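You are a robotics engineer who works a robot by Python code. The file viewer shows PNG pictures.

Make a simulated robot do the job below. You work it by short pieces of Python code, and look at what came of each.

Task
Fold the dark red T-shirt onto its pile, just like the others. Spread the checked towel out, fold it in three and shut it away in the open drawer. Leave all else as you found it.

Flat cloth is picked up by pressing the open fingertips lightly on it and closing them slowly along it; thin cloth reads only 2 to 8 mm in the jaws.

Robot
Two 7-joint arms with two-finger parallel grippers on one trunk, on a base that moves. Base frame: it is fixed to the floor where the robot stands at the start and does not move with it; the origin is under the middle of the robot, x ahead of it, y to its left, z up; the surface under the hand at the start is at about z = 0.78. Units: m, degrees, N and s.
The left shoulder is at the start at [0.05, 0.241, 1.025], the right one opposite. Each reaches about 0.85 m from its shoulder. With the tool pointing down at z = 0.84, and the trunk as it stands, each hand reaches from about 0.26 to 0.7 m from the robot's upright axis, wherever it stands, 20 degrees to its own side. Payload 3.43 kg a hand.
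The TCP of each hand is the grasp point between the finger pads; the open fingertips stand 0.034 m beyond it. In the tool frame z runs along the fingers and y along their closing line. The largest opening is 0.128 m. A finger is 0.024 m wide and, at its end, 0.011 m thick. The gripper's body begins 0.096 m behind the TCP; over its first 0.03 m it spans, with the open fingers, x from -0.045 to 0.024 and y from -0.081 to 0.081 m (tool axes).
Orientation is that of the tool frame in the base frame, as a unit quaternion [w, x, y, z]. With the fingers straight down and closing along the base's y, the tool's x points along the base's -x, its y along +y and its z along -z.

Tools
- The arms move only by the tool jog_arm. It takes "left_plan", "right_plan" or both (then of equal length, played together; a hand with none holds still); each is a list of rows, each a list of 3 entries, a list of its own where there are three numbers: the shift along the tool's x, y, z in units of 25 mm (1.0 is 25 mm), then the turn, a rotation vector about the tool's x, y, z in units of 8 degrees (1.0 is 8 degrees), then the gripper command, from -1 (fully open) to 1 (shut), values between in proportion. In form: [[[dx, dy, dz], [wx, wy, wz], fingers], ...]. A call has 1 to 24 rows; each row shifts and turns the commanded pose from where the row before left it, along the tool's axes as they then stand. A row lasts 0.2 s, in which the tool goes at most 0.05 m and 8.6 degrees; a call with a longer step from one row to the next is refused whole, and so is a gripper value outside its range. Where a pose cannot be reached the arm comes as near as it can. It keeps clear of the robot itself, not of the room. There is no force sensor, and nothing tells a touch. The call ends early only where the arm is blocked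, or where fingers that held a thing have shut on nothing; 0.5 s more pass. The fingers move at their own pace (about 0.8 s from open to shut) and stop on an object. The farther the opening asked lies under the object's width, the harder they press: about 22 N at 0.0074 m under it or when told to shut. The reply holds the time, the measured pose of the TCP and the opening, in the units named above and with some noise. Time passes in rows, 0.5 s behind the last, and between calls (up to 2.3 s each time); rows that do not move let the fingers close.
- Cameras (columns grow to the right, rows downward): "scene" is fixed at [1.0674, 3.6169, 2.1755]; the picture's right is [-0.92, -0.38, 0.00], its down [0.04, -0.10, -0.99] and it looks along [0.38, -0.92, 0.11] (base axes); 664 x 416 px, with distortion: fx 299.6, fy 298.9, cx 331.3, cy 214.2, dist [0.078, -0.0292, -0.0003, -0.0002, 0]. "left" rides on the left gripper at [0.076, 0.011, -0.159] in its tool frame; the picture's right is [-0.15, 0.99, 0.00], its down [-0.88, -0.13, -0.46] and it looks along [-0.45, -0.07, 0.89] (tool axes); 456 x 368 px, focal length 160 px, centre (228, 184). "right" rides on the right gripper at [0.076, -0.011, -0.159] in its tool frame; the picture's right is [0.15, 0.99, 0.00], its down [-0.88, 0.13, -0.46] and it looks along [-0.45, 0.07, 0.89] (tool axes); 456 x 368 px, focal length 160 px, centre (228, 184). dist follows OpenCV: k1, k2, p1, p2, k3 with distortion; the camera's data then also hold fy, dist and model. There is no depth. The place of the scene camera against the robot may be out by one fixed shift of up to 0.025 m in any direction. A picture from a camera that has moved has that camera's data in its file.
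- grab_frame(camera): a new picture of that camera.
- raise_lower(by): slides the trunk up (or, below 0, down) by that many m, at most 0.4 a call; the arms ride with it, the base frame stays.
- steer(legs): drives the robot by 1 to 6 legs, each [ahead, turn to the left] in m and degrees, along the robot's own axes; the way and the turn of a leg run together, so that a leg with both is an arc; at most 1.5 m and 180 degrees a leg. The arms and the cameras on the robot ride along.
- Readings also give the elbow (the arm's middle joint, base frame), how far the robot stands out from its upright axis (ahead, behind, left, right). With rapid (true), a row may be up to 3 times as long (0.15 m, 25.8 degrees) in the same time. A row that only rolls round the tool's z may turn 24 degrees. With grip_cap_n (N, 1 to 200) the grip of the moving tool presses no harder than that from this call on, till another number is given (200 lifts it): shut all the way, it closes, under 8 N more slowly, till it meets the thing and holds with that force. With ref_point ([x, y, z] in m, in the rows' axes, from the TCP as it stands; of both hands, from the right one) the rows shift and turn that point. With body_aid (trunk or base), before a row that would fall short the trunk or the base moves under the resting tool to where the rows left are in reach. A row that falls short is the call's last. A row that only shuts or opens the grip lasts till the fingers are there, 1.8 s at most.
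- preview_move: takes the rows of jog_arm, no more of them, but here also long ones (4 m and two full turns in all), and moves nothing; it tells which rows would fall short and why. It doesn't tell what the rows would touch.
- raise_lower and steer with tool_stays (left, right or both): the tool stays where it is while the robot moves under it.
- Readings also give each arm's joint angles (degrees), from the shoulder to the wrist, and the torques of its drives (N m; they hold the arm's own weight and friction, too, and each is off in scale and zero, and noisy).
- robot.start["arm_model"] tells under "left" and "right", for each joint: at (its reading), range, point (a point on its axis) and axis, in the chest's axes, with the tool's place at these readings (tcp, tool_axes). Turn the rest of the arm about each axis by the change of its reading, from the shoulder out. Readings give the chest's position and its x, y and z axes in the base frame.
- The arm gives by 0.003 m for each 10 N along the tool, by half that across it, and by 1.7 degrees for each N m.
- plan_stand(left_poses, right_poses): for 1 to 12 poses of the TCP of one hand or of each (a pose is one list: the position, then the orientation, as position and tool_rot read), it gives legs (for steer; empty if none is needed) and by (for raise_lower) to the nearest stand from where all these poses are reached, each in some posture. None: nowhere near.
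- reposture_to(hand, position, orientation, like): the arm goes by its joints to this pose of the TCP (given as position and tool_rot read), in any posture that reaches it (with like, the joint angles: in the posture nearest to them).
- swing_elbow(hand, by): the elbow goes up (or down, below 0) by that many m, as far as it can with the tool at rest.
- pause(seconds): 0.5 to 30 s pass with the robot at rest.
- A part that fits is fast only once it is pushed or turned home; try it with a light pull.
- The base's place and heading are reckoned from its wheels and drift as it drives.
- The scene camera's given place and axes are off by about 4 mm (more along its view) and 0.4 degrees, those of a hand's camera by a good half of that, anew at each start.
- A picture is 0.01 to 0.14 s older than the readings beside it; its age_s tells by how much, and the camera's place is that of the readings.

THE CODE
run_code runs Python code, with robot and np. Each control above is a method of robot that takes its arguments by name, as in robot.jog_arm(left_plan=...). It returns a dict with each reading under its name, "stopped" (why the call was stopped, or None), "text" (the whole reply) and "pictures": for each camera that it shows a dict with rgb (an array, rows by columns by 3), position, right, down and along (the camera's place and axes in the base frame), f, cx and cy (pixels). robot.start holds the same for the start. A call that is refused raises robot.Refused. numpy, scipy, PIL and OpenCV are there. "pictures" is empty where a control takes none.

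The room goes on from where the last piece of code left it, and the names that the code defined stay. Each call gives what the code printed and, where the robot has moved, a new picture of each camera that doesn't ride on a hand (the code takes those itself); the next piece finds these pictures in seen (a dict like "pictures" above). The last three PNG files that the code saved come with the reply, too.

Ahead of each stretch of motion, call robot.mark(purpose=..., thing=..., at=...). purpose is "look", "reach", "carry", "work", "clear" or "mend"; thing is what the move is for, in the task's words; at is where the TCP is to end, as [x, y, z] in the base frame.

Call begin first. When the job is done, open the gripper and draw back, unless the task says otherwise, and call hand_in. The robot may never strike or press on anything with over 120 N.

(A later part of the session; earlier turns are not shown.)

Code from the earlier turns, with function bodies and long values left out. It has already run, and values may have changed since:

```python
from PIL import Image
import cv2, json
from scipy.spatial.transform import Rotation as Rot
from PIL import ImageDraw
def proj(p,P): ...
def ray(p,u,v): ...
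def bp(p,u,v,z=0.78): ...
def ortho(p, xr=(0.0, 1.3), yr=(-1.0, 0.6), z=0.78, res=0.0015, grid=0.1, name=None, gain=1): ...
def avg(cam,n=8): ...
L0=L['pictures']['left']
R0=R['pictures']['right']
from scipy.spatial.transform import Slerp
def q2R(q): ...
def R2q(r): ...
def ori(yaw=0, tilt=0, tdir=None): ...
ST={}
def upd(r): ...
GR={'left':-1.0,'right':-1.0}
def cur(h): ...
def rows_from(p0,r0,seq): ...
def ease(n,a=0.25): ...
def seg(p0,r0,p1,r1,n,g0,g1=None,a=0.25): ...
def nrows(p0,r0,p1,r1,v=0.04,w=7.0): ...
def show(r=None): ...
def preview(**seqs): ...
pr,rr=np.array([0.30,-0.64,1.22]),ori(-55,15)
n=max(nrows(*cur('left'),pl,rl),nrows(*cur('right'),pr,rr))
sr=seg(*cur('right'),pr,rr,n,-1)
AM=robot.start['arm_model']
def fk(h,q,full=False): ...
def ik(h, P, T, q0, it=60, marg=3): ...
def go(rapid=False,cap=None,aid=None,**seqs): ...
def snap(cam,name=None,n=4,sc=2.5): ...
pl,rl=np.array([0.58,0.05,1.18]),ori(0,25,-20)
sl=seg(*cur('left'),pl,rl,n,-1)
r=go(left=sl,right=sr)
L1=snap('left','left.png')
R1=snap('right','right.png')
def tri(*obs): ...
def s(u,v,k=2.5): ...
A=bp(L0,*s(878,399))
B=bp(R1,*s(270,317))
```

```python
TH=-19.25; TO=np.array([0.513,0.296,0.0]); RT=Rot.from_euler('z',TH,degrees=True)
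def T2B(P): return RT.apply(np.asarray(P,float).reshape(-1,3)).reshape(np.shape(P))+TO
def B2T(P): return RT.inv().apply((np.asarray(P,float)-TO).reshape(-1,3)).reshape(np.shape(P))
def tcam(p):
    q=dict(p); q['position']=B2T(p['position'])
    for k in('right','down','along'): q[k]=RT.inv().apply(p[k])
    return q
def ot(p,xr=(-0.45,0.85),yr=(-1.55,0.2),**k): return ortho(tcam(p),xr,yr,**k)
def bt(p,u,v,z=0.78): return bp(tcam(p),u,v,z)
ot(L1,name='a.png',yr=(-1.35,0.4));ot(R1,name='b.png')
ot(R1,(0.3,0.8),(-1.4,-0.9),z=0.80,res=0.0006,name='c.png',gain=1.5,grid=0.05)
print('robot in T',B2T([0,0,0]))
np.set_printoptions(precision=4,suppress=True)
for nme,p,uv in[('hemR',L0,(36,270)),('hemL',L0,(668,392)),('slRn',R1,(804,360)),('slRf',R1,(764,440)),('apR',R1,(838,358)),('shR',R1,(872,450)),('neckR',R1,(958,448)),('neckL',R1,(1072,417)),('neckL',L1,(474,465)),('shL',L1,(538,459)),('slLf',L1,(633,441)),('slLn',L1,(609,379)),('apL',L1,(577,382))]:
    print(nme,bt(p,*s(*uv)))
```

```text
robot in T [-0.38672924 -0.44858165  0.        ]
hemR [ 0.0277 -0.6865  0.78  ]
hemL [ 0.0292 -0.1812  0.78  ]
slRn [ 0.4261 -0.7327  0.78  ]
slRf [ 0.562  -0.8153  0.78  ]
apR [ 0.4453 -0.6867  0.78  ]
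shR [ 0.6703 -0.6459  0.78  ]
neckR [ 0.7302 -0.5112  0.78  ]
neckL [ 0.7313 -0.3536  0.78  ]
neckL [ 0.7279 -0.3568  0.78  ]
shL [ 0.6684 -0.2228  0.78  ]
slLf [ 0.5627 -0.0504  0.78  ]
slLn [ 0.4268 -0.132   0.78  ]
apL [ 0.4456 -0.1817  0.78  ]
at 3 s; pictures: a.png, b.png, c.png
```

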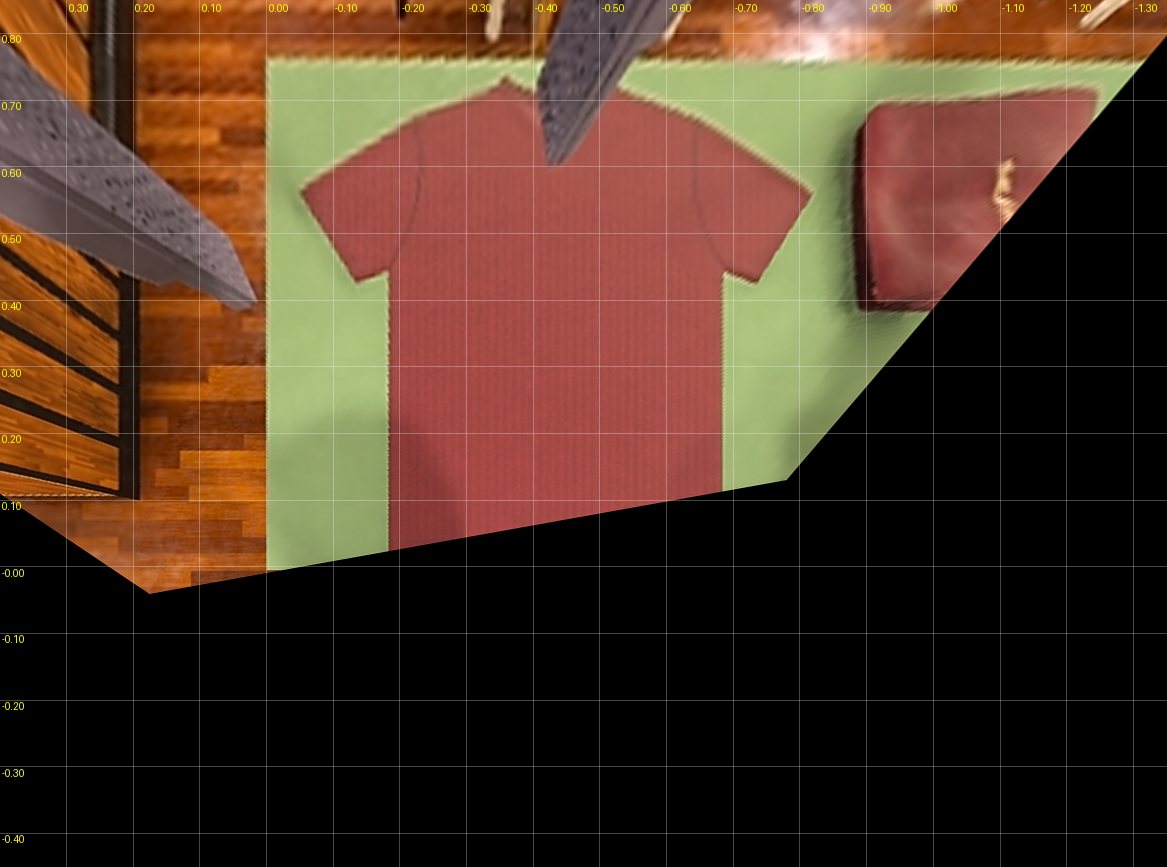

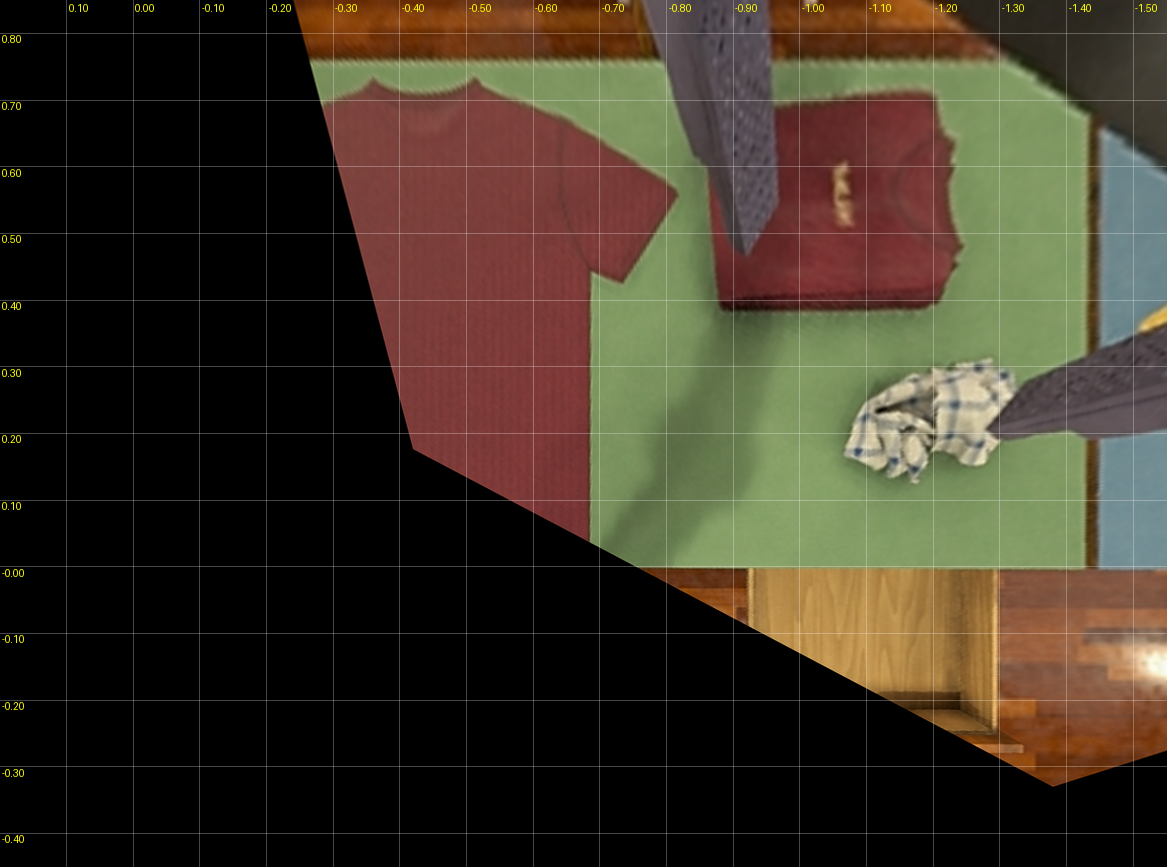

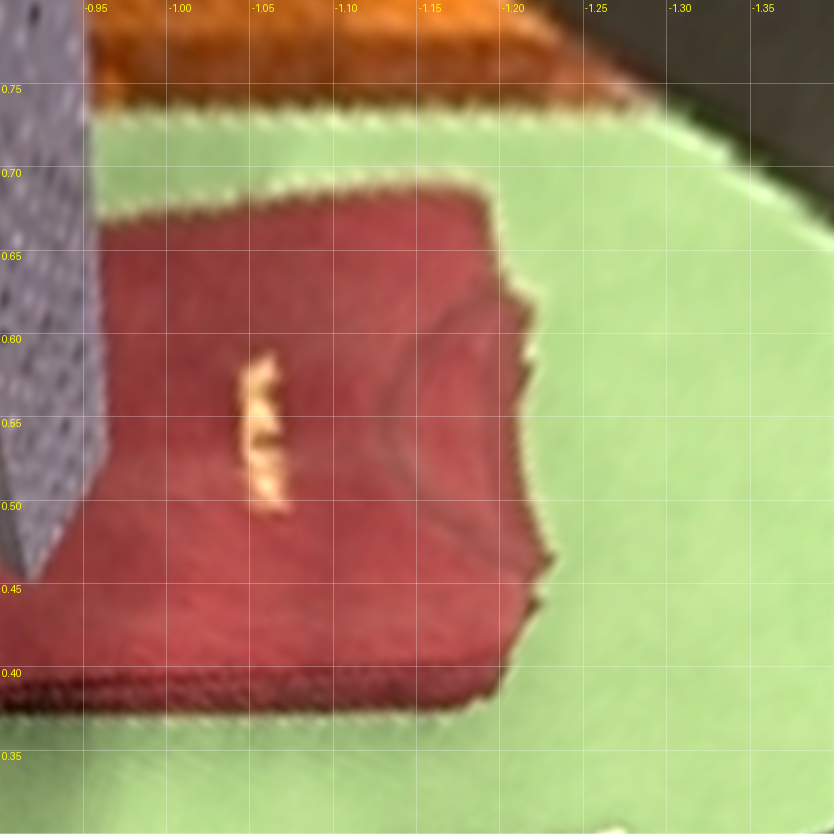

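```python
ot(L1,(-1.2,2.6),(-2.5,1.8),z=0.0,res=0.004,grid=0.2,name='a.png')
ot(R1,(-1.2,2.6),(-3.0,1.3),z=0.0,res=0.004,grid=0.2,name='b.png')
S1=avg('scene',16)
ot(S1,(-1.6,2.2),(-4.0,0.3),z=0.0,res=0.004,grid=0.2,name='c.png',gain=1.8)
X,e=tri((L0,*s(912,443)),(L1,*s(984,203)));print(B2T(X),e)
```

```text
[0.2298 0.7857 0.0589] [array([ 0.1, -0.1]), array([-0.1,  0.1])]
at 3 s; pictures: a.png, b.png, c.png
```

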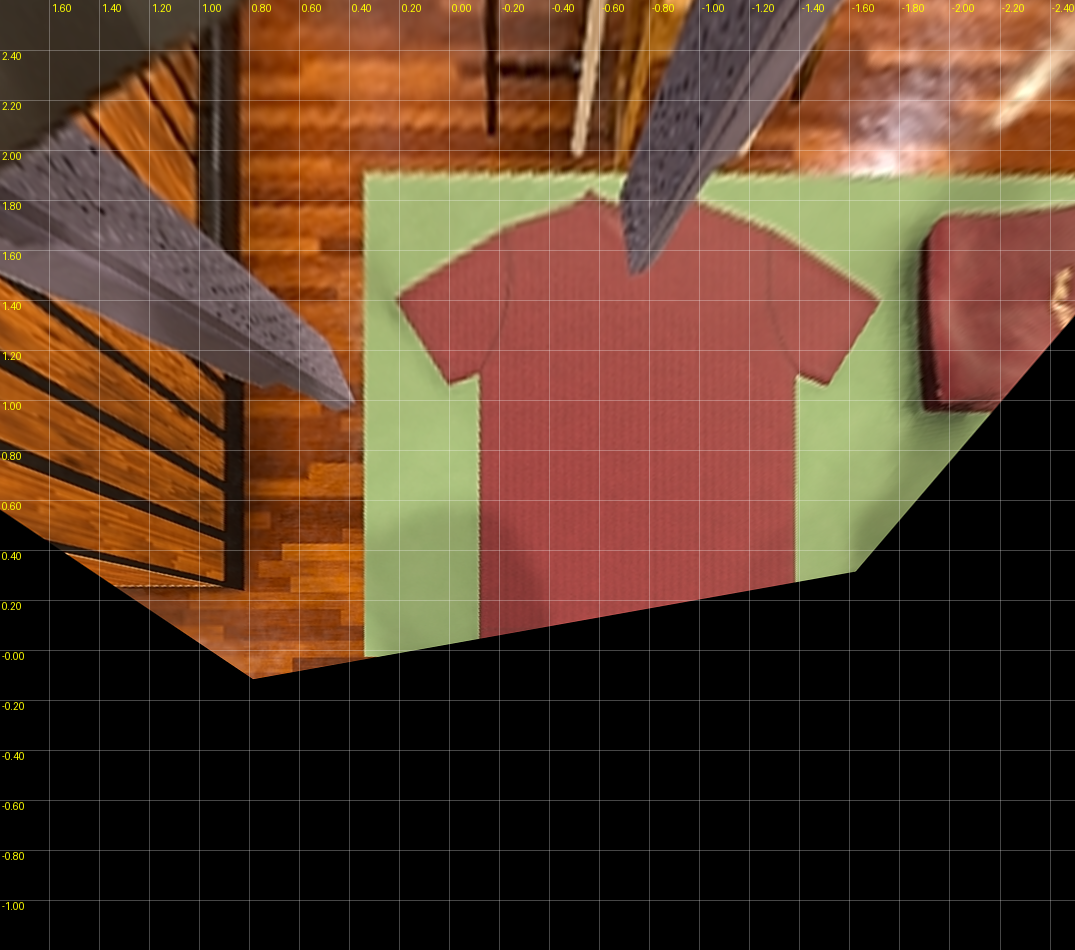

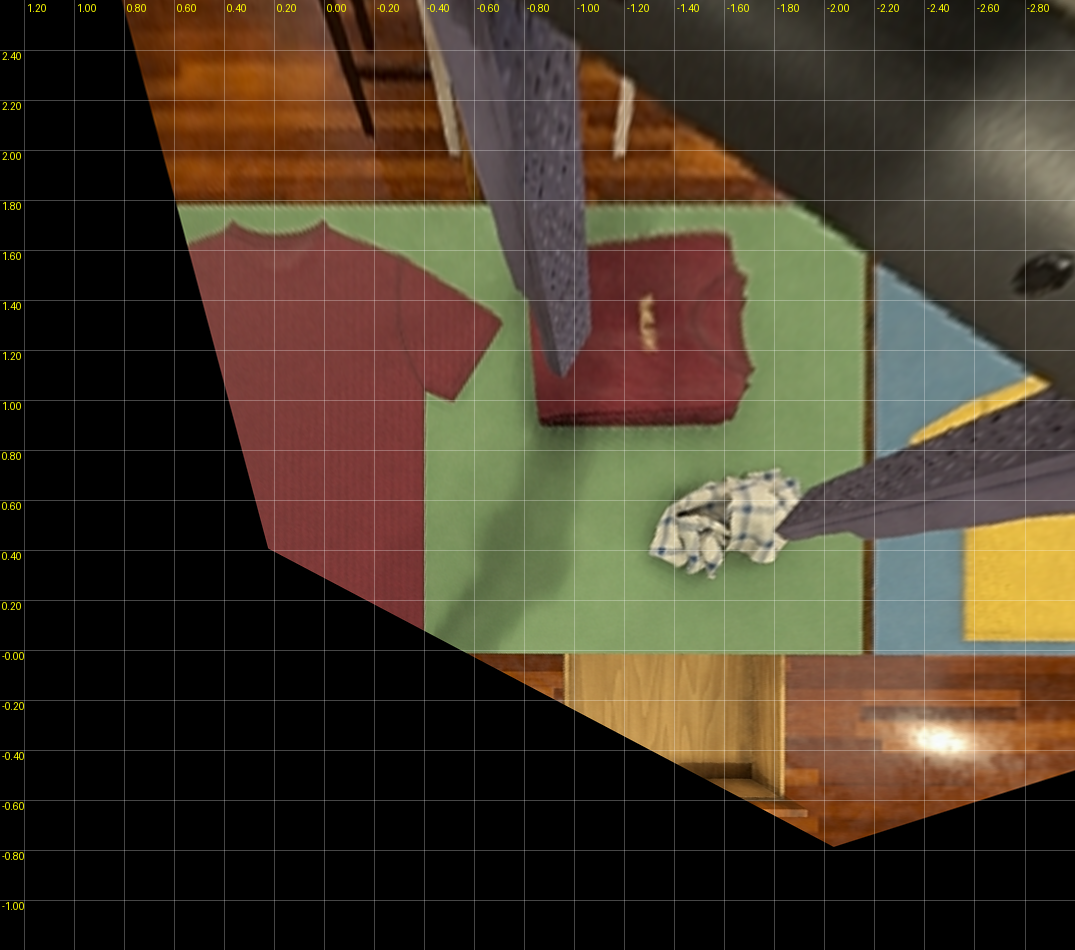

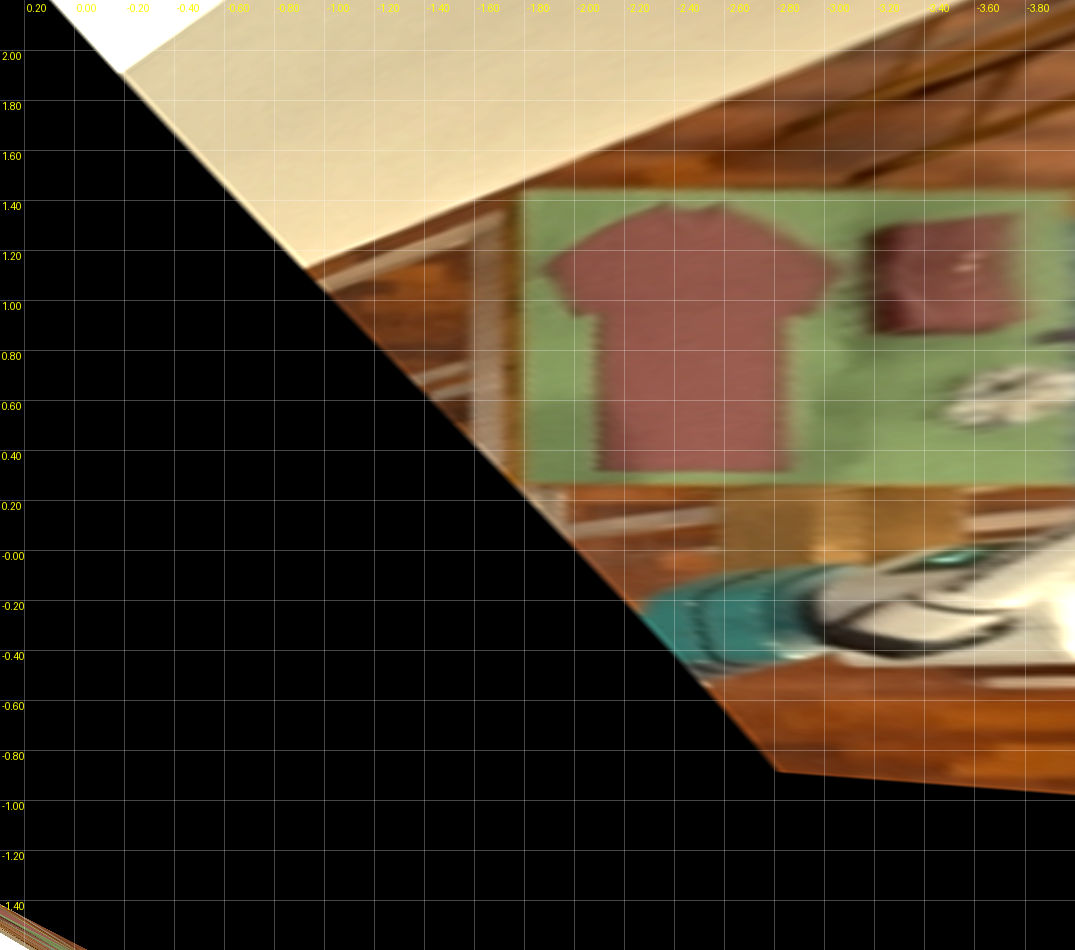

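```python
def plane_view(p,O,U,V,ur,vr,res=0.002,grid=0.1,name=None,gain=1):
    us=np.arange(ur[0],ur[1],res); vs=np.arange(vr[1],vr[0],-res)
    Vv,Uu=np.meshgrid(vs,us,indexing='ij')
    P=np.array(O)+Uu[...,None]*np.array(U)+Vv[...,None]*np.array(V)
    uv=proj(p,P).astype(np.float32)
    o=np.clip(cv2.remap(p['rgb'],uv[...,0],uv[...,1],cv2.INTER_CUBIC)*float(gain),0,255).astype(np.uint8)
    im=Image.fromarray(o); d=ImageDraw.Draw(im,'RGBA')
    for v in np.arange(np.ceil(vr[0]/grid)*grid,vr[1],grid):
        r=(vr[1]-v)/res; d.line([(0,r),(im.width,r)],fill=(255,255,255,70)); d.text((2,r),'%.2f'%v,fill=(255,255,0,255))
    for u in np.arange(np.ceil(ur[0]/grid)*grid,ur[1],grid):
        c=(u-ur[0])/res; d.line([(c,0),(c,im.height)],fill=(255,255,255,70)); d.text((c+2,2),'%.2f'%u,fill=(255,255,0,255))
    if name: im.save(name)
    return im
plane_view(S1,[0,0,0],[1,0,0],[0,0,1],(-0.6,0.9),(0.2,1.6),res=0.0015,name='a.png',gain=1.8)
Image.fromarray(R0['rgb'][:130,220:]).resize((236*5,130*5),Image.BICUBIC).save('b.png')
for p,uv in[(L0,(648,322)),(L0,(660,308)),(L0,(117,196)),(L0,(118,214)),(R0,(703,400)),(R0,(712,391))]: print('leg foot',bt(p,*s(*uv),z=0))
print('wheel',tri((L0,*s(415,160)),(R0,*s(602,250))),tri((L0,*s(578,128)),(R0,*s(740,272))))
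print(tri((L0,*s(478,150)),(R0,*s(665,258))),tri((L0,*s(648,118)),(R0,*s(812,281))))
Image.fromarray(np.clip(R1['rgb'][140:225,200:310]*1.6,0,255).astype(np.uint8)).resize((1100,850),Image.BICUBIC).save('c.png')
```

```text
leg foot [ 0.0566 -0.0523  0.    ]
leg foot [ 0.0167 -0.031   0.    ]
leg foot [ 0.0194 -1.356   0.    ]
leg foot [ 0.058  -1.3652  0.    ]
leg foot [ 0.0564 -0.0621  0.    ]
leg foot [ 0.0207 -0.055   0.    ]
wheel (array([ 0.1964, -0.1805,  0.3367]), [array([-0.1,  1.1]), array([ 0.5, -0.7])]) (array([0.1953, 0.0812, 0.3427]), [array([-0.3,  1. ]), array([ 0.6, -0.6])])
(array([ 0.1987, -0.0711,  0.3638]), [array([ 0.1, -0.8]), array([-0.4,  0.5])]) (array([0.2014, 0.1825, 0.4006]), [array([ 1. , -2.8]), array([-1.6,  1.5])])
at 3 s; pictures: a.png, b.png, c.png
```

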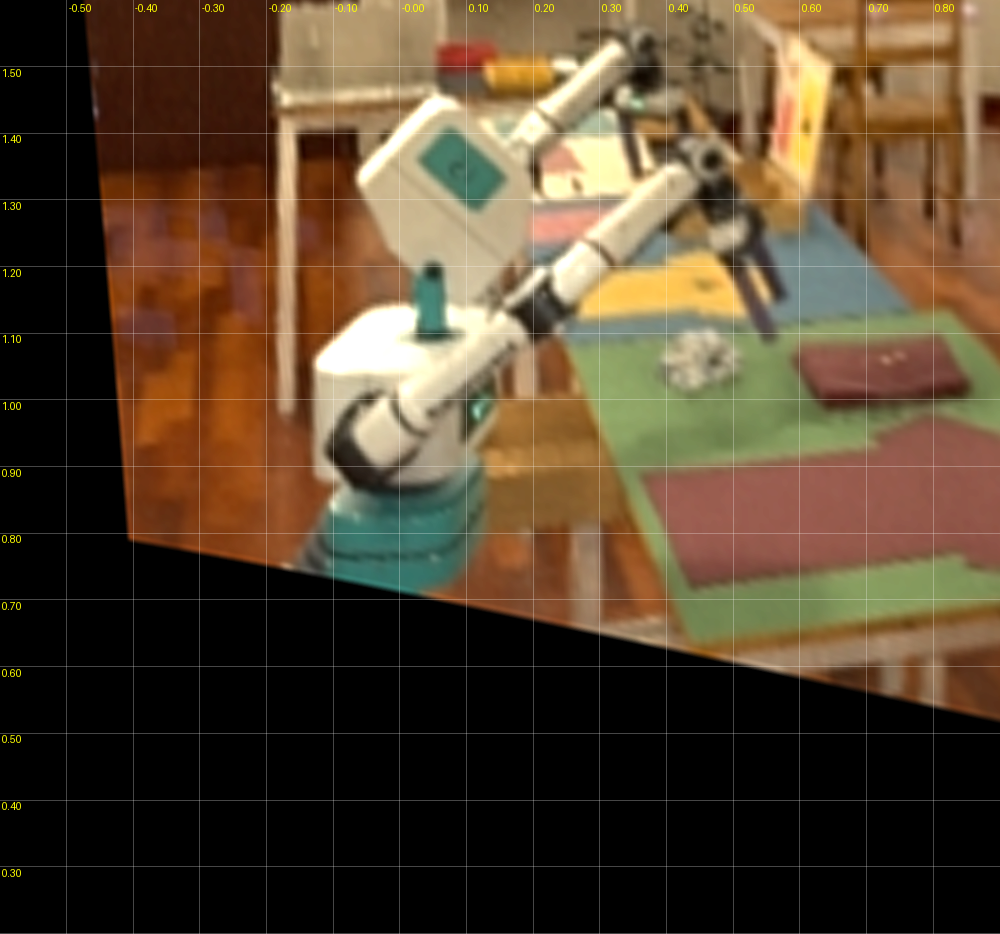

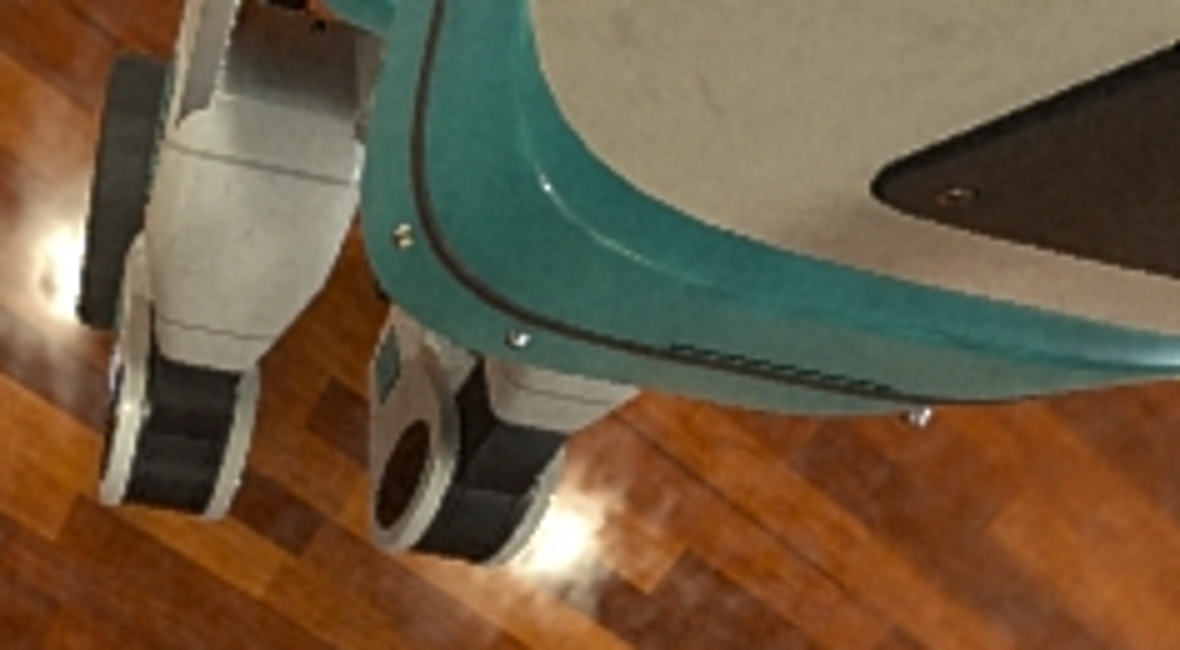

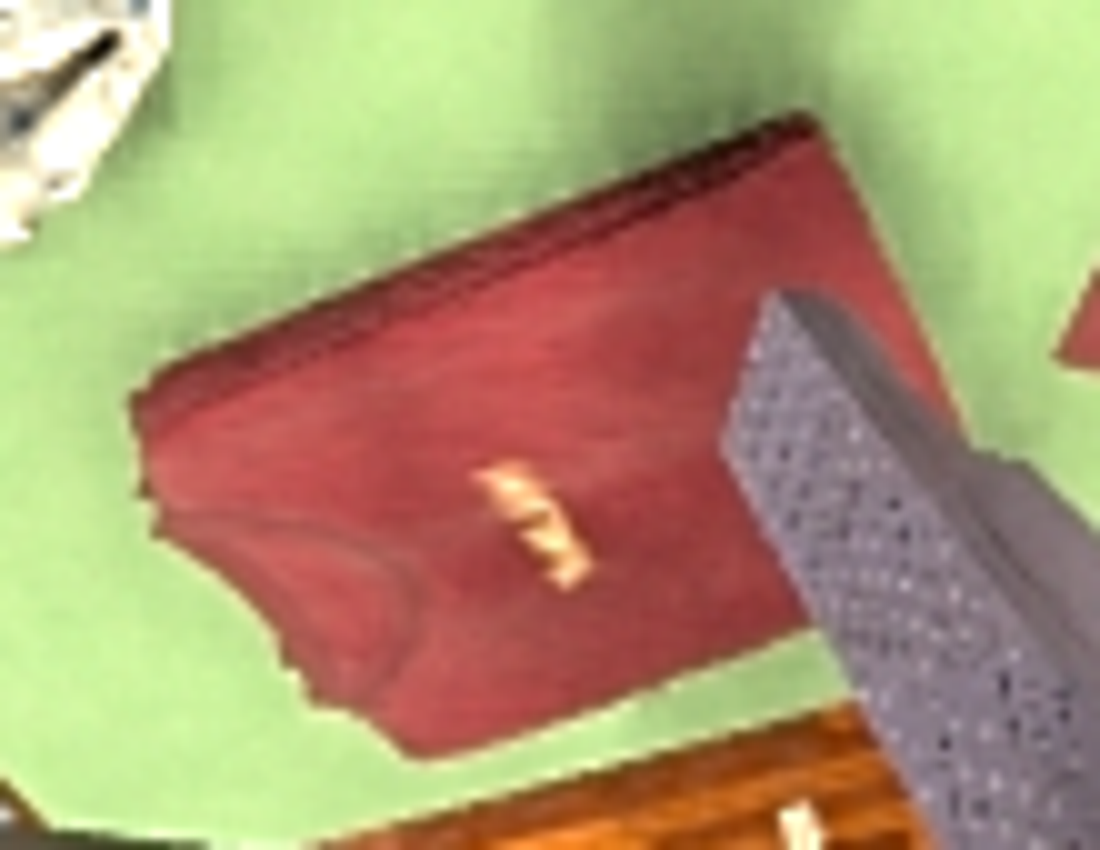

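```python
L1=snap('left',n=12);R1=snap('right',n=12)
X,e=tri((L1,*s(49,353)),(R1,*s(643,494)));print(B2T(X),e)
ims=[]
for p in (L1,R1,S1):
    ims.append(ot(p,(0.3,0.8),(-1.3,-0.8),z=0.815,res=0.001,gain=1.5 if p is not L1 else 1.1,grid=0.05))
o=Image.new('RGB',(1500,500));[o.paste(im,(500*i,0)) for i,im in enumerate(ims)];o.save('a.png')
Image.fromarray(L1['rgb'][85:175,0:100]).resize((1000,900),Image.BICUBIC).save('b.png')
```

```text
[ 0.5697 -1.0526  0.8116] [array([-0. , -0.1]), array([0., 0.])]
at 3 s; pictures: a.png, b.png
```

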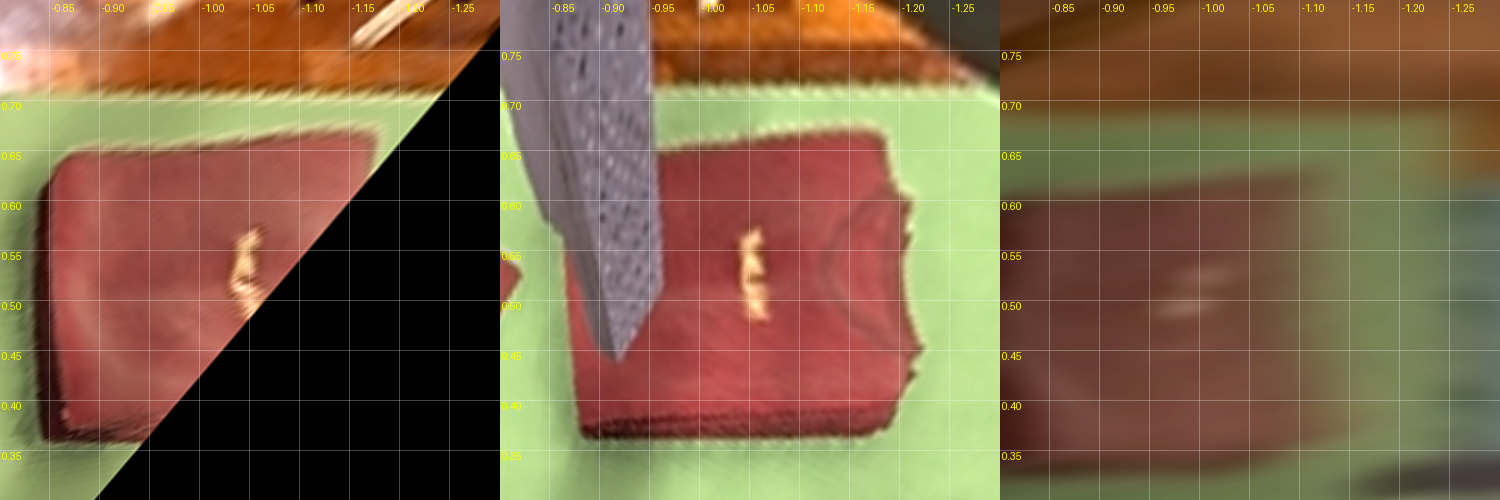

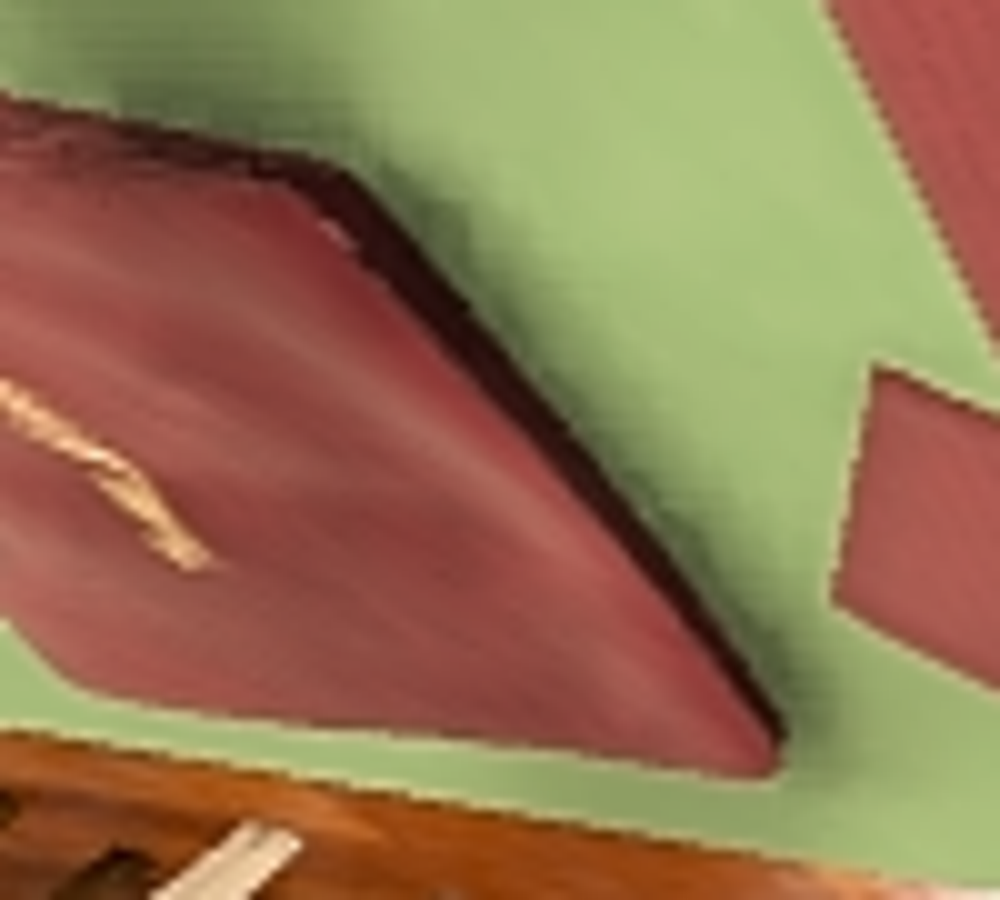

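```python
ZT=0.780
def gw(w): return 1-2*w/0.128
def TB(seq): return [(T2B(p),RT*r,g) for p,r,g in seq]
def curT(h):
    p,r=cur(h); return B2T(p),RT.inv()*r
def baseT():
    x,y,a=ST['robot x, y, heading']; P=B2T([x,y,0]); return P[0],P[1],a-TH
def emul(seq,st,dz=0):
    # T-frame poses as seen from stand st, expressed as if the robot stood there now
    x,y,a=ST['robot x, y, heading']; Rn=Rot.from_euler('z',a-st[2],degrees=True)
    return [(Rn.apply(np.array(p)-[st[0],st[1],dz])+[x,y,0],Rn*r,g) for p,r,g in seq]
def tcp_from_tip(tip,r):
    # tip: point on the surface under the middle of the fingertips; lowest corner of the tips is at tip z
    M=r.as_matrix(); p=np.array(tip,float)-0.034*M[:,2]; p[2]+=0.012*abs(M[2,0]); return p
def slerp(r0,r1,s): return Slerp([0,1],Rot.concatenate([r0,r1]))(float(np.clip(s,0,1)))
def arc(t0,t1,r0,r1,hgt,ss,g=1):
    out=[]
    for s_ in ss:
        a=np.pi*s_; u=(1-np.cos(a))/2; u=0.6*u+0.4*s_
        t=np.array(t0)*(1-u)+np.array(t1)*u; t[2]+=hgt*np.sin(a); r=slerp(r0,r1,s_)
        out.append((tcp_from_tip(t,r),r,g))
    return out
def pv(**seqs):
    kw={h+'_plan':rows_from(*cur(h),s) for h,s in seqs.items()}
    try: return robot.preview_move(**kw)['text']
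    except robot.Refused as e: return 'REF '+str(e)
def via(h,p1,r1,n,spin):
    # from the present pose, turning about the upright in the sense of spin
    p0,r0=cur(h); mid=Rot.from_euler('z',spin/2,degrees=True)*r0
    mid=slerp(mid,Rot.from_euler('z',-spin/2,degrees=True)*r1,0.5)
    pm=(p0+p1)/2
    return seg(p0,r0,pm,mid,n//2,-1,a=0)+seg(pm,mid,p1,r1,n-n//2,-1,a=0)
def testL(st,tilt):
    ss=np.linspace(0,1,9)
    far=arc([0.571,-0.105,ZT],[0.571,-0.48,ZT+0.025],ori(211,tilt,31),ori(160,35,50),0.14,ss)
    near=arc([0.052,-0.232,ZT],[0.052,-0.353,ZT+0.015],ori(180),ori(180),0.045,ss)
    F=emul(far,st);N=emul(near,st)
    F=via('right',F[0][0]+[0,0,0.08],F[0][1],8,-130)+F; N=via('left',N[0][0]+[0,0,0.08],N[0][1],8,150)+N
    print(st,tilt,pv(left=N,right=F))
for st,t in[((-0.21,-0.33,33),33),((-0.21,-0.40,33),42),((-0.23,-0.36,30),42),((-0.23,-0.33,25),42),((-0.23,-0.36,45),38)]: testL(st,t)
```

```text
(-0.21, -0.33, 33) 33 left hand would fall short: row 16, 17 (row 16: the arm would meet the robot's body; short by 0.015 m and 0.0 degrees; no clear posture reaches the last pose from here; it does with the base -0.1 m ahead and 0.0 to the left and the trunk moved by 0.15; it does with the tool turned by [-15.0, -3.0, 0.0] degrees about the base axes; with body_aid the robot looks for a place from which the rows are in reach)
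right hand would fall short: row 7, 8, 9, 10, 11 (row 7: joint 1, 2 at its end (1 is at the shoulder); short by 0.015 m and 3.0 degrees; another posture of the arm reaches the last pose; with body_aid the robot looks for a place from which the rows are in reach)
(-0.21, -0.4, 33) 42 right hand would fall short: row 7, 8, 9, 10, 11, 12 (row 7: joint 1, 2 at its end (1 is at the shoulder); short by 0.043 m and 8.0 degrees; another posture of the arm reaches the last pose; with body_aid the robot looks for a place from which the rows are in reach)
(-0.23, -0.36, 30) 42 right hand would fall short: row 7, 8, 9, 10, 11, 12 (row 7: joint 1, 2 at its end (1 is at the shoulder); short by 0.051 m and 9.0 degrees; another posture of the arm reaches the last pose; with body_aid the robot looks for a place from which the rows are in reach)
(-0.23, -0.33, 25) 42 right hand would fall short: row 7, 8, 9, 10, 11, 12, 13 (row 7: joint 1, 2 at its end (1 is at the shoulder); short by 0.077 m and 13.0 degrees; another posture of the arm reaches the last pose; with body_aid the robot looks for a place from which the rows are in reach)
(-0.23, -0.36, 45) 38 left hand would fall short: row 14, 15, 16, 17 (row 14: the arm would meet the robot's body; short by 0.02 m and 0.0 degrees; no clear posture reaches the last pose from here; it does with the tool turned by [-15.0, 0.0, 0.0] degrees about the base axes; with body_aid the robot looks for a place from which the rows are in reach)
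right hand would fall short: row 9 (row 9: joint 1, 2 at its end (1 is at the shoulder); short by 0.039 m and 0.0 degrees; another posture of the arm reaches the last pose; with body_aid the robot looks for a place from which the rows are in reach)
at 3 s; pictures: scene
```

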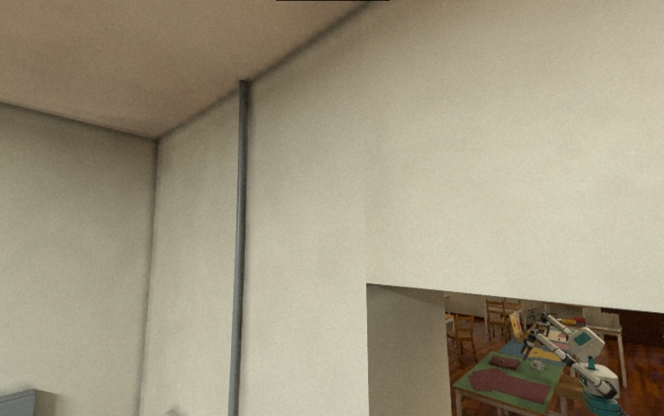

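```python
def chest(seq,st,dz=0):
    Rn=Rot.from_euler('z',-st[2],degrees=True)
    return [(Rn.apply(np.array(p)-[st[0],st[1],1.025+dz]),(Rn*r).as_matrix()) for p,r,g in seq]
def track(h,seq,st,q0,dz=0,verbose=False):
    q=np.array(q0,float);out=[]
    for P,T in chest(seq,st,dz):
        q,e=ik(h,P,T,q,it=100);out.append((q.copy(),e))
        if verbose: print(np.round(q),'%.4f'%e)
    return out
for st in[(-0.21,-0.365,33),(-0.21,-0.37,30),(-0.22,-0.37,30)]:
    for tilt in(35,38,42,46):
        far=arc([0.571,-0.105,ZT],[0.571,-0.48,ZT+0.025],ori(211,tilt,31),ori(160,35,50),0.14,np.linspace(0,1,9))
        o=track('right',far,st,[90,15,80,40,-80,60,10]); print(st,tilt,np.round(o[0][0]),'%.4f'%max(e for q,e in o),np.round(o[-1][0]))
    for t1,td in[(0,180),(12,180),(12,220)]:
        near=arc([0.052,-0.232,ZT],[0.052,-0.353,ZT+0.015],ori(180),ori(180,t1,td),0.045,np.linspace(0,1,9))
        N=emul(near,st);N=via('left',N[0][0]+[0,0,0.08],N[0][1],8,150)+N
        print('   near',t1,td,pv(left=N)[:130])
```

```text
(-0.21, -0.365, 33) 35 [ 91.  -5. 144.   5.  33.  53.   6.] 0.0803 [ 94.  39. 144.   5.  64.  81.   6.]
(-0.21, -0.365, 33) 38 [105. -17. 144.  43.  51.  34. -14.] 0.0003 [128.  22. 142.  74.  66.  51. -27.]
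(-0.21, -0.365, 33) 42 [  65.    9.  -31.   51. -161.   69.   20.] 0.0003 [  43.   40.   16.   74. -137.   99.   35.]
(-0.21, -0.365, 33) 46 [  62.   12.  -34.   57. -161.   66.   24.] 0.0003 [  42.   42.   13.   74. -133.   97.   37.]
   near 0 180 every row is in reach
   near 12 180 every row is in reach
   near 12 220 every row is in reach
(-0.21, -0.37, 30) 35 [ 90.  -9. 144.   5.  33.  52.   6.] 0.0734 [ 94.  34. 144.   5.  64.  79.   8.]
(-0.21, -0.37, 30) 38 [  74.    0.  -30.   32. -161.   65.   15.] 0.0002 [  47.   35.   12.   71. -139.   99.   34.]
(-0.21, -0.37, 30) 42 [  69.    3.  -32.   42. -161.   64.   19.] 0.0002 [  47.   37.   11.   71. -137.   98.   35.]
(-0.21, -0.37, 30) 46 [  66.    6.  -36.   49. -161.   63.   23.] 0.0003 [  47.   39.    7.   71. -134.   96.   37.]
   near 0 180 every row is in reach
   near 12 180 every row is in reach
   near 12 220 every row is in reach
(-0.22, -0.37, 30) 35 [ 91.  -9. 144.   7.  34.  50.   5.] 0.0049 [123.  19. 144.  67.  67.  52. -23.]
(-0.22, -0.37, 30) 38 [  78.   -2.  -28.   23. -160.   61.   13.] 0.0002 [  50.   35.   11.   68. -140.   97.   33.]
(-0.22, -0.37, 30) 42 [  71.    2.  -32.   36. -160.   62.   17.] 0.0002 [  49.   37.    9.   68. -138.   96.   34.]
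(-0.22, -0.37, 30) 46 [  67.    5.  -35.   45. -161.   60.   21.] 0.0003 [  49.   39.    7.   68. -135.   95.   35.]
   near 0 180 every row is in reach
   near 12 180 every row is in reach
   near 12 220 every row is in reach
at 3 s; pictures: scene
```

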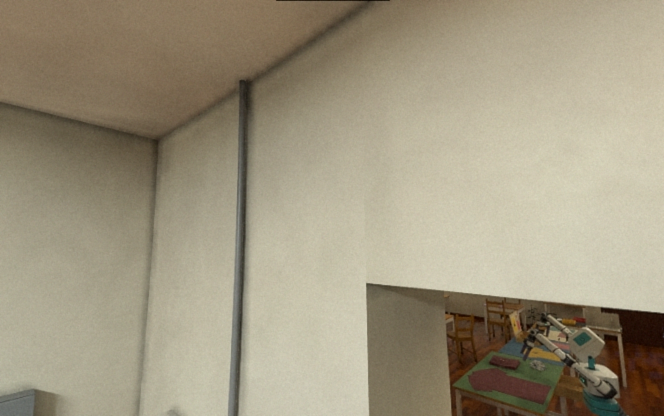

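```python
st=(-0.21,-0.365,33)
for tilt in(26,28,30,33,36):
    far=arc([0.571,-0.105,ZT],[0.571,-0.48,ZT+0.025],ori(211,tilt,31),ori(160,35,50),0.14,np.linspace(0,1,9))
    o=track('right',far,st,[100,10,-88,45,-77,65,20]); print(st,tilt,np.round(o[0][0]),'%.4f'%max(e for q,e in o),np.round(o[4][0]),np.round(o[-1][0]))
def arcleg(st0,st1):
    d=np.array(st1[:2])-st0[:2]; ch=np.degrees(np.arctan2(d[1],d[0])); half=(ch-st0[2]+180)%360-180
    L=np.linalg.norm(d)*(np.radians(half)/np.sin(np.radians(half)) if abs(half)>1e-3 else 1); return [float(L),float(2*half)]
print(baseT(),arcleg(baseT(),st))
```

```text
(-0.21, -0.365, 33) 26 [ 91.   0. -98.   8. -86.  62.  10.] 0.0791 [106.  18. -93.   5. -79.  84.  14.] [ 91.  42. -84.   5. -67.  81.  11.]
(-0.21, -0.365, 33) 28 [ 90.   0. -98.   8. -87.  61.  11.] 0.0791 [106.  18. -92.   5. -79.  84.  14.] [ 91.  42. -84.   5. -67.  81.  11.]
(-0.21, -0.365, 33) 30 [ 90.   0. -98.   8. -87.  59.  11.] 0.0791 [106.  18. -92.   5. -80.  83.  14.] [ 91.  42. -83.   5. -68.  81.  11.]
(-0.21, -0.365, 33) 33 [  92.   10. -102.   29.  -92.   55.   25.] 0.0003 [110.  46. -97.  63. -86.  70.  45.] [ 97.  76. -99.  74. -75.  56.  47.]
(-0.21, -0.365, 33) 36 [  93.   14. -104.   38.  -96.   52.   32.] 0.0002 [110.  48. -98.  66. -87.  68.  47.] [  98.   76. -100.   74.  -75.   56.   47.]
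(np.float64(-0.384526343676033), np.float64(-0.4500367329664784), 19.25) [0.1945876959443069, 13.45466641317546]
at 3 s; pictures: none, as the robot has not moved
```

```python
robot.mark(purpose='reach',thing='dark red T-shirt (left sleeve and hem corner)',at=list(T2B([0.55,-0.11,0.86])))
r=upd(robot.steer(legs=[[0.195,13.5]])); print(r['text']); print(baseT())
L2=snap('left','left.png');R2=snap('right')
ot(R2,name='b.png');ot(L2,name='a.png',yr=(-1.35,0.4))
```

```text
clock: 5.3
left_position: [0.7452, 0.2033, 1.1801]
left_tool_rot: [0.211, -0.114, 0.97, -0.048]
left_grip_width: 0.1281
left_joint angles: [129.1, 2.2, -86.4, 36.1, -77.4, 100.1, -141.6]
left_joint torques: [14.22, 2.09, 2.71, -1.07, -0.25, -0.4, 0.11]
left_elbow: [0.422, 0.315, 1.222]
right_position: [0.6317, -0.5318, 1.2206]
right_tool_rot: [0.123, 0.352, 0.927, -0.047]
right_grip_width: 0.1281
right_joint angles: [-3.3, 137.6, 10.9, 39.0, -64.6, 113.9, -161.8]
right_joint torques: [4.67, 10.63, 1.78, -2.58, 0.01, -0.29, -0.02]
right_elbow: [0.377, -0.395, 1.255]
trunk travel left (down, up): [-0.197, 0.204]
robot x, y, heading: [0.1936, 0.021, 13.5]
stands out: [0.61, 0.28, 0.3, 0.7]
chest position: [0.1927, 0.0213, 1.0254]
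chest axes: [[0.9732, 0.2301, 0.0002], [-0.2301, 0.9732, 0.0], [-0.0002, 0.0, 1.0]]
(np.float64(-0.21087710566618884), np.float64(-0.3649276727049499), 32.75)
at 5 s; pictures: scene, left.png, b.png, a.png
```

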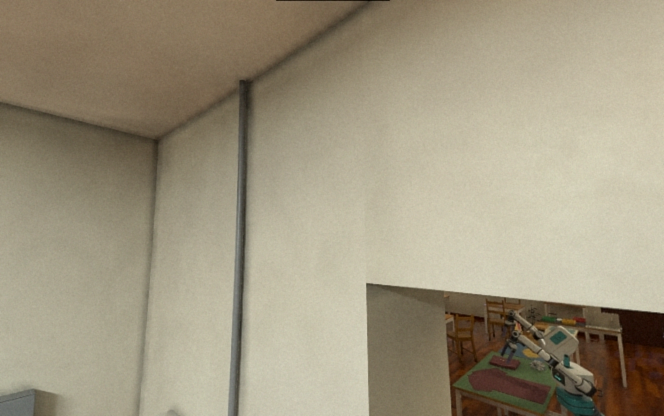

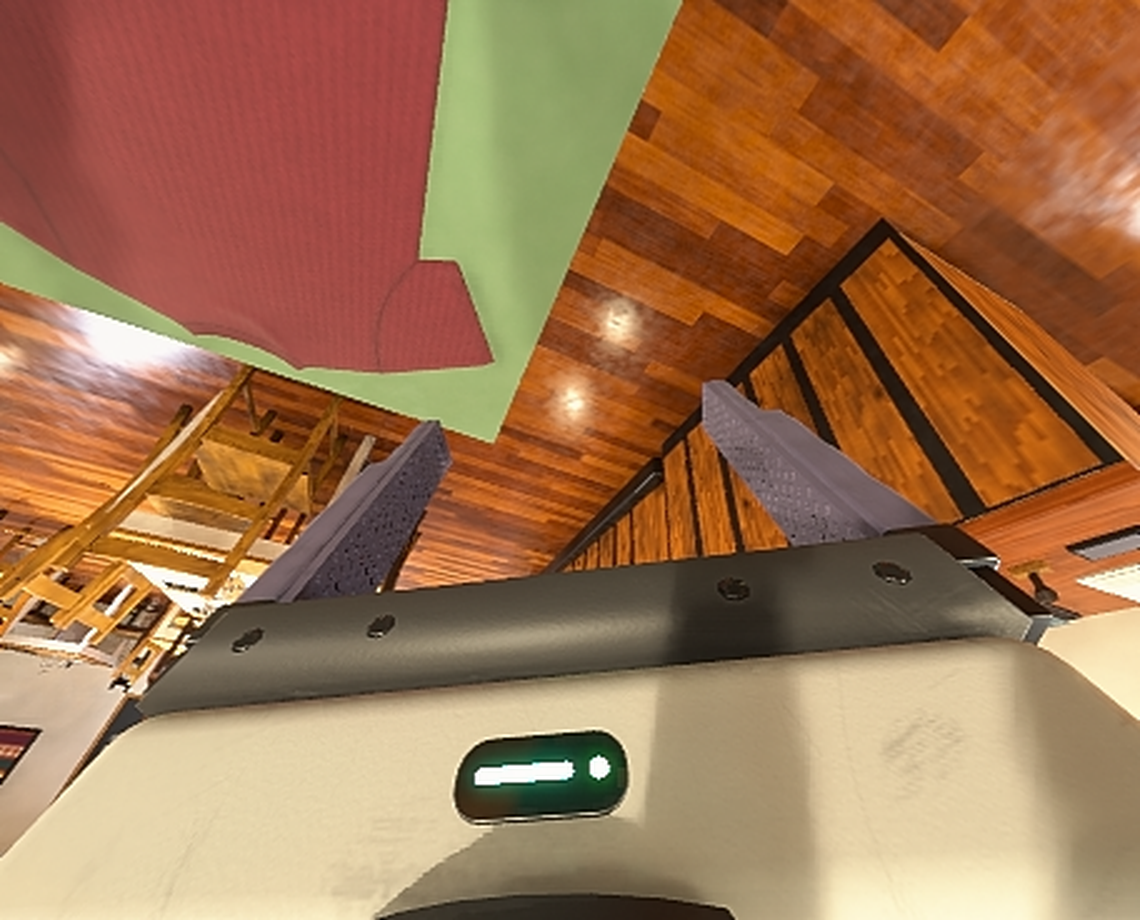

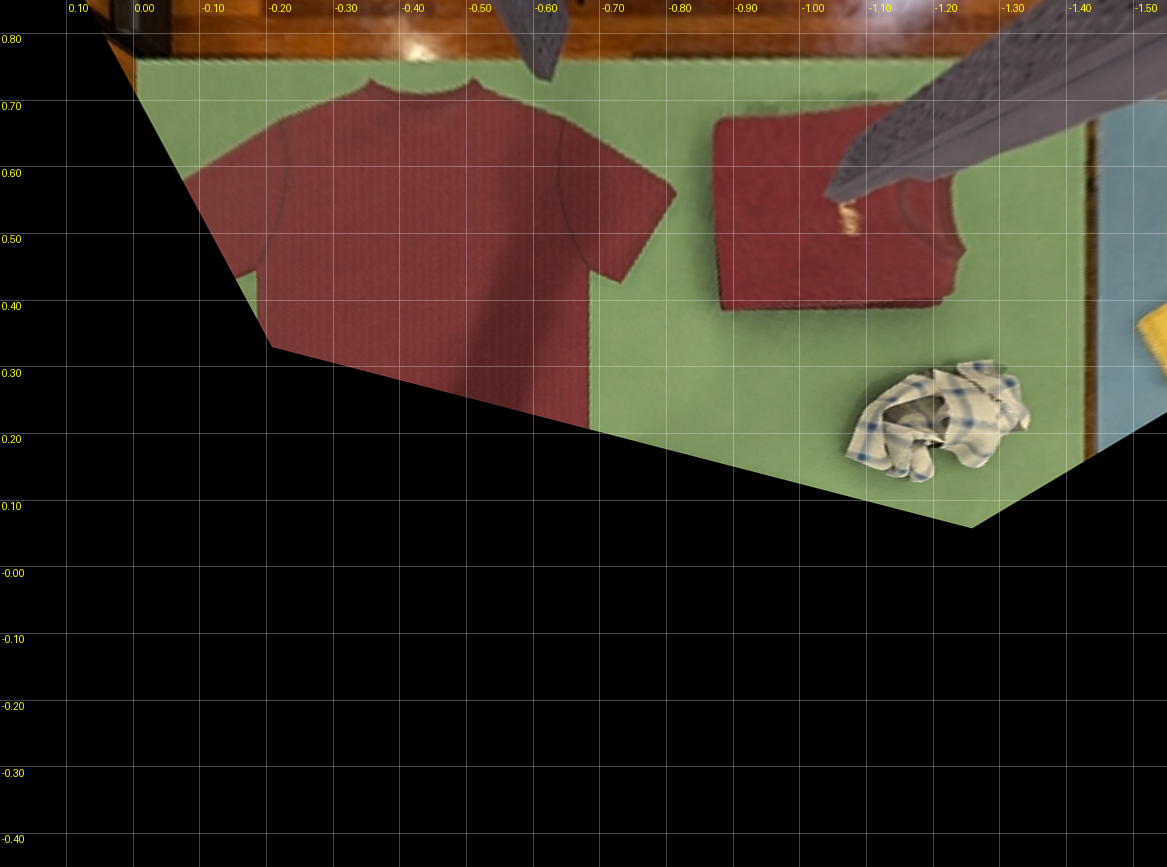

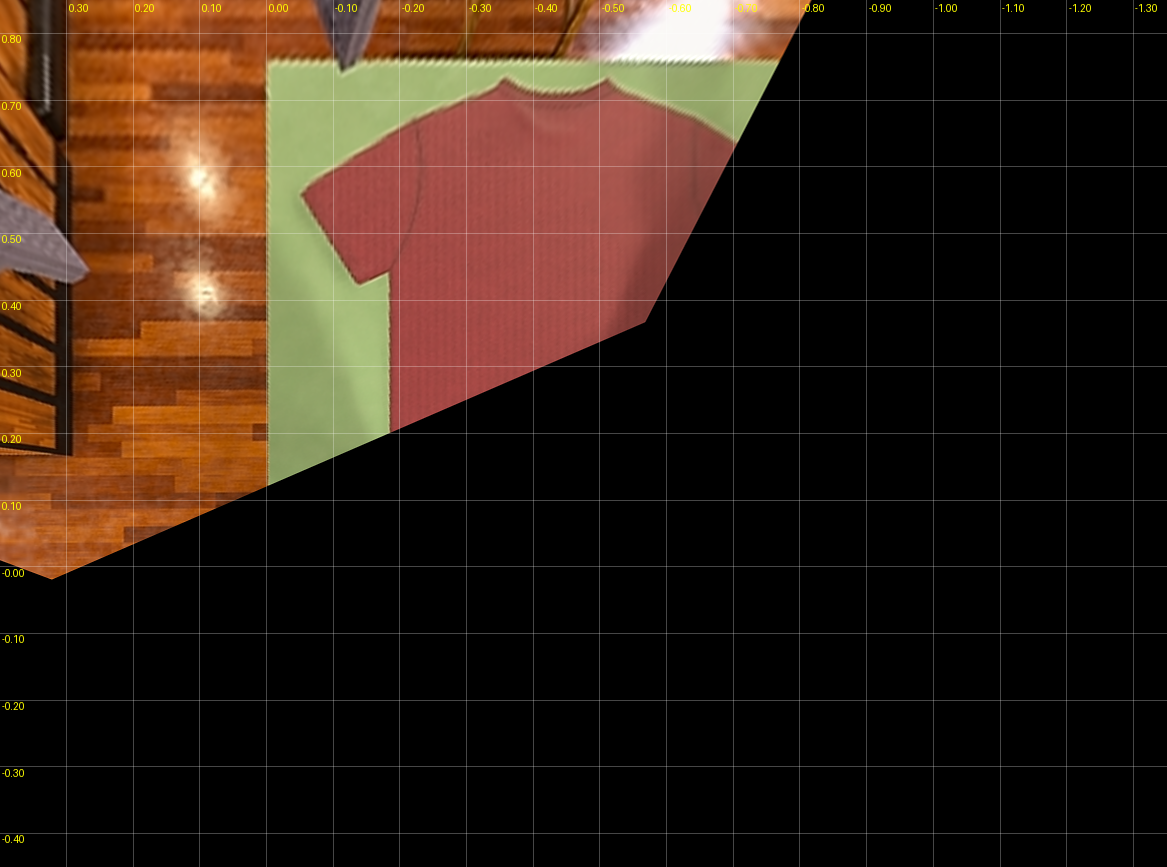

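```python
L2=snap('left',n=8);R2=snap('right','right.png',n=8)
ot(L2,(0,2.8),(-2.6,1.6),z=0.0,res=0.004,grid=0.2,name='a.png')
ot(R2,(0,2.8),(-2.6,1.6),z=0.0,res=0.004,grid=0.2,name='b.png')
```

```text
at 5 s; pictures: right.png, a.png, b.png
```

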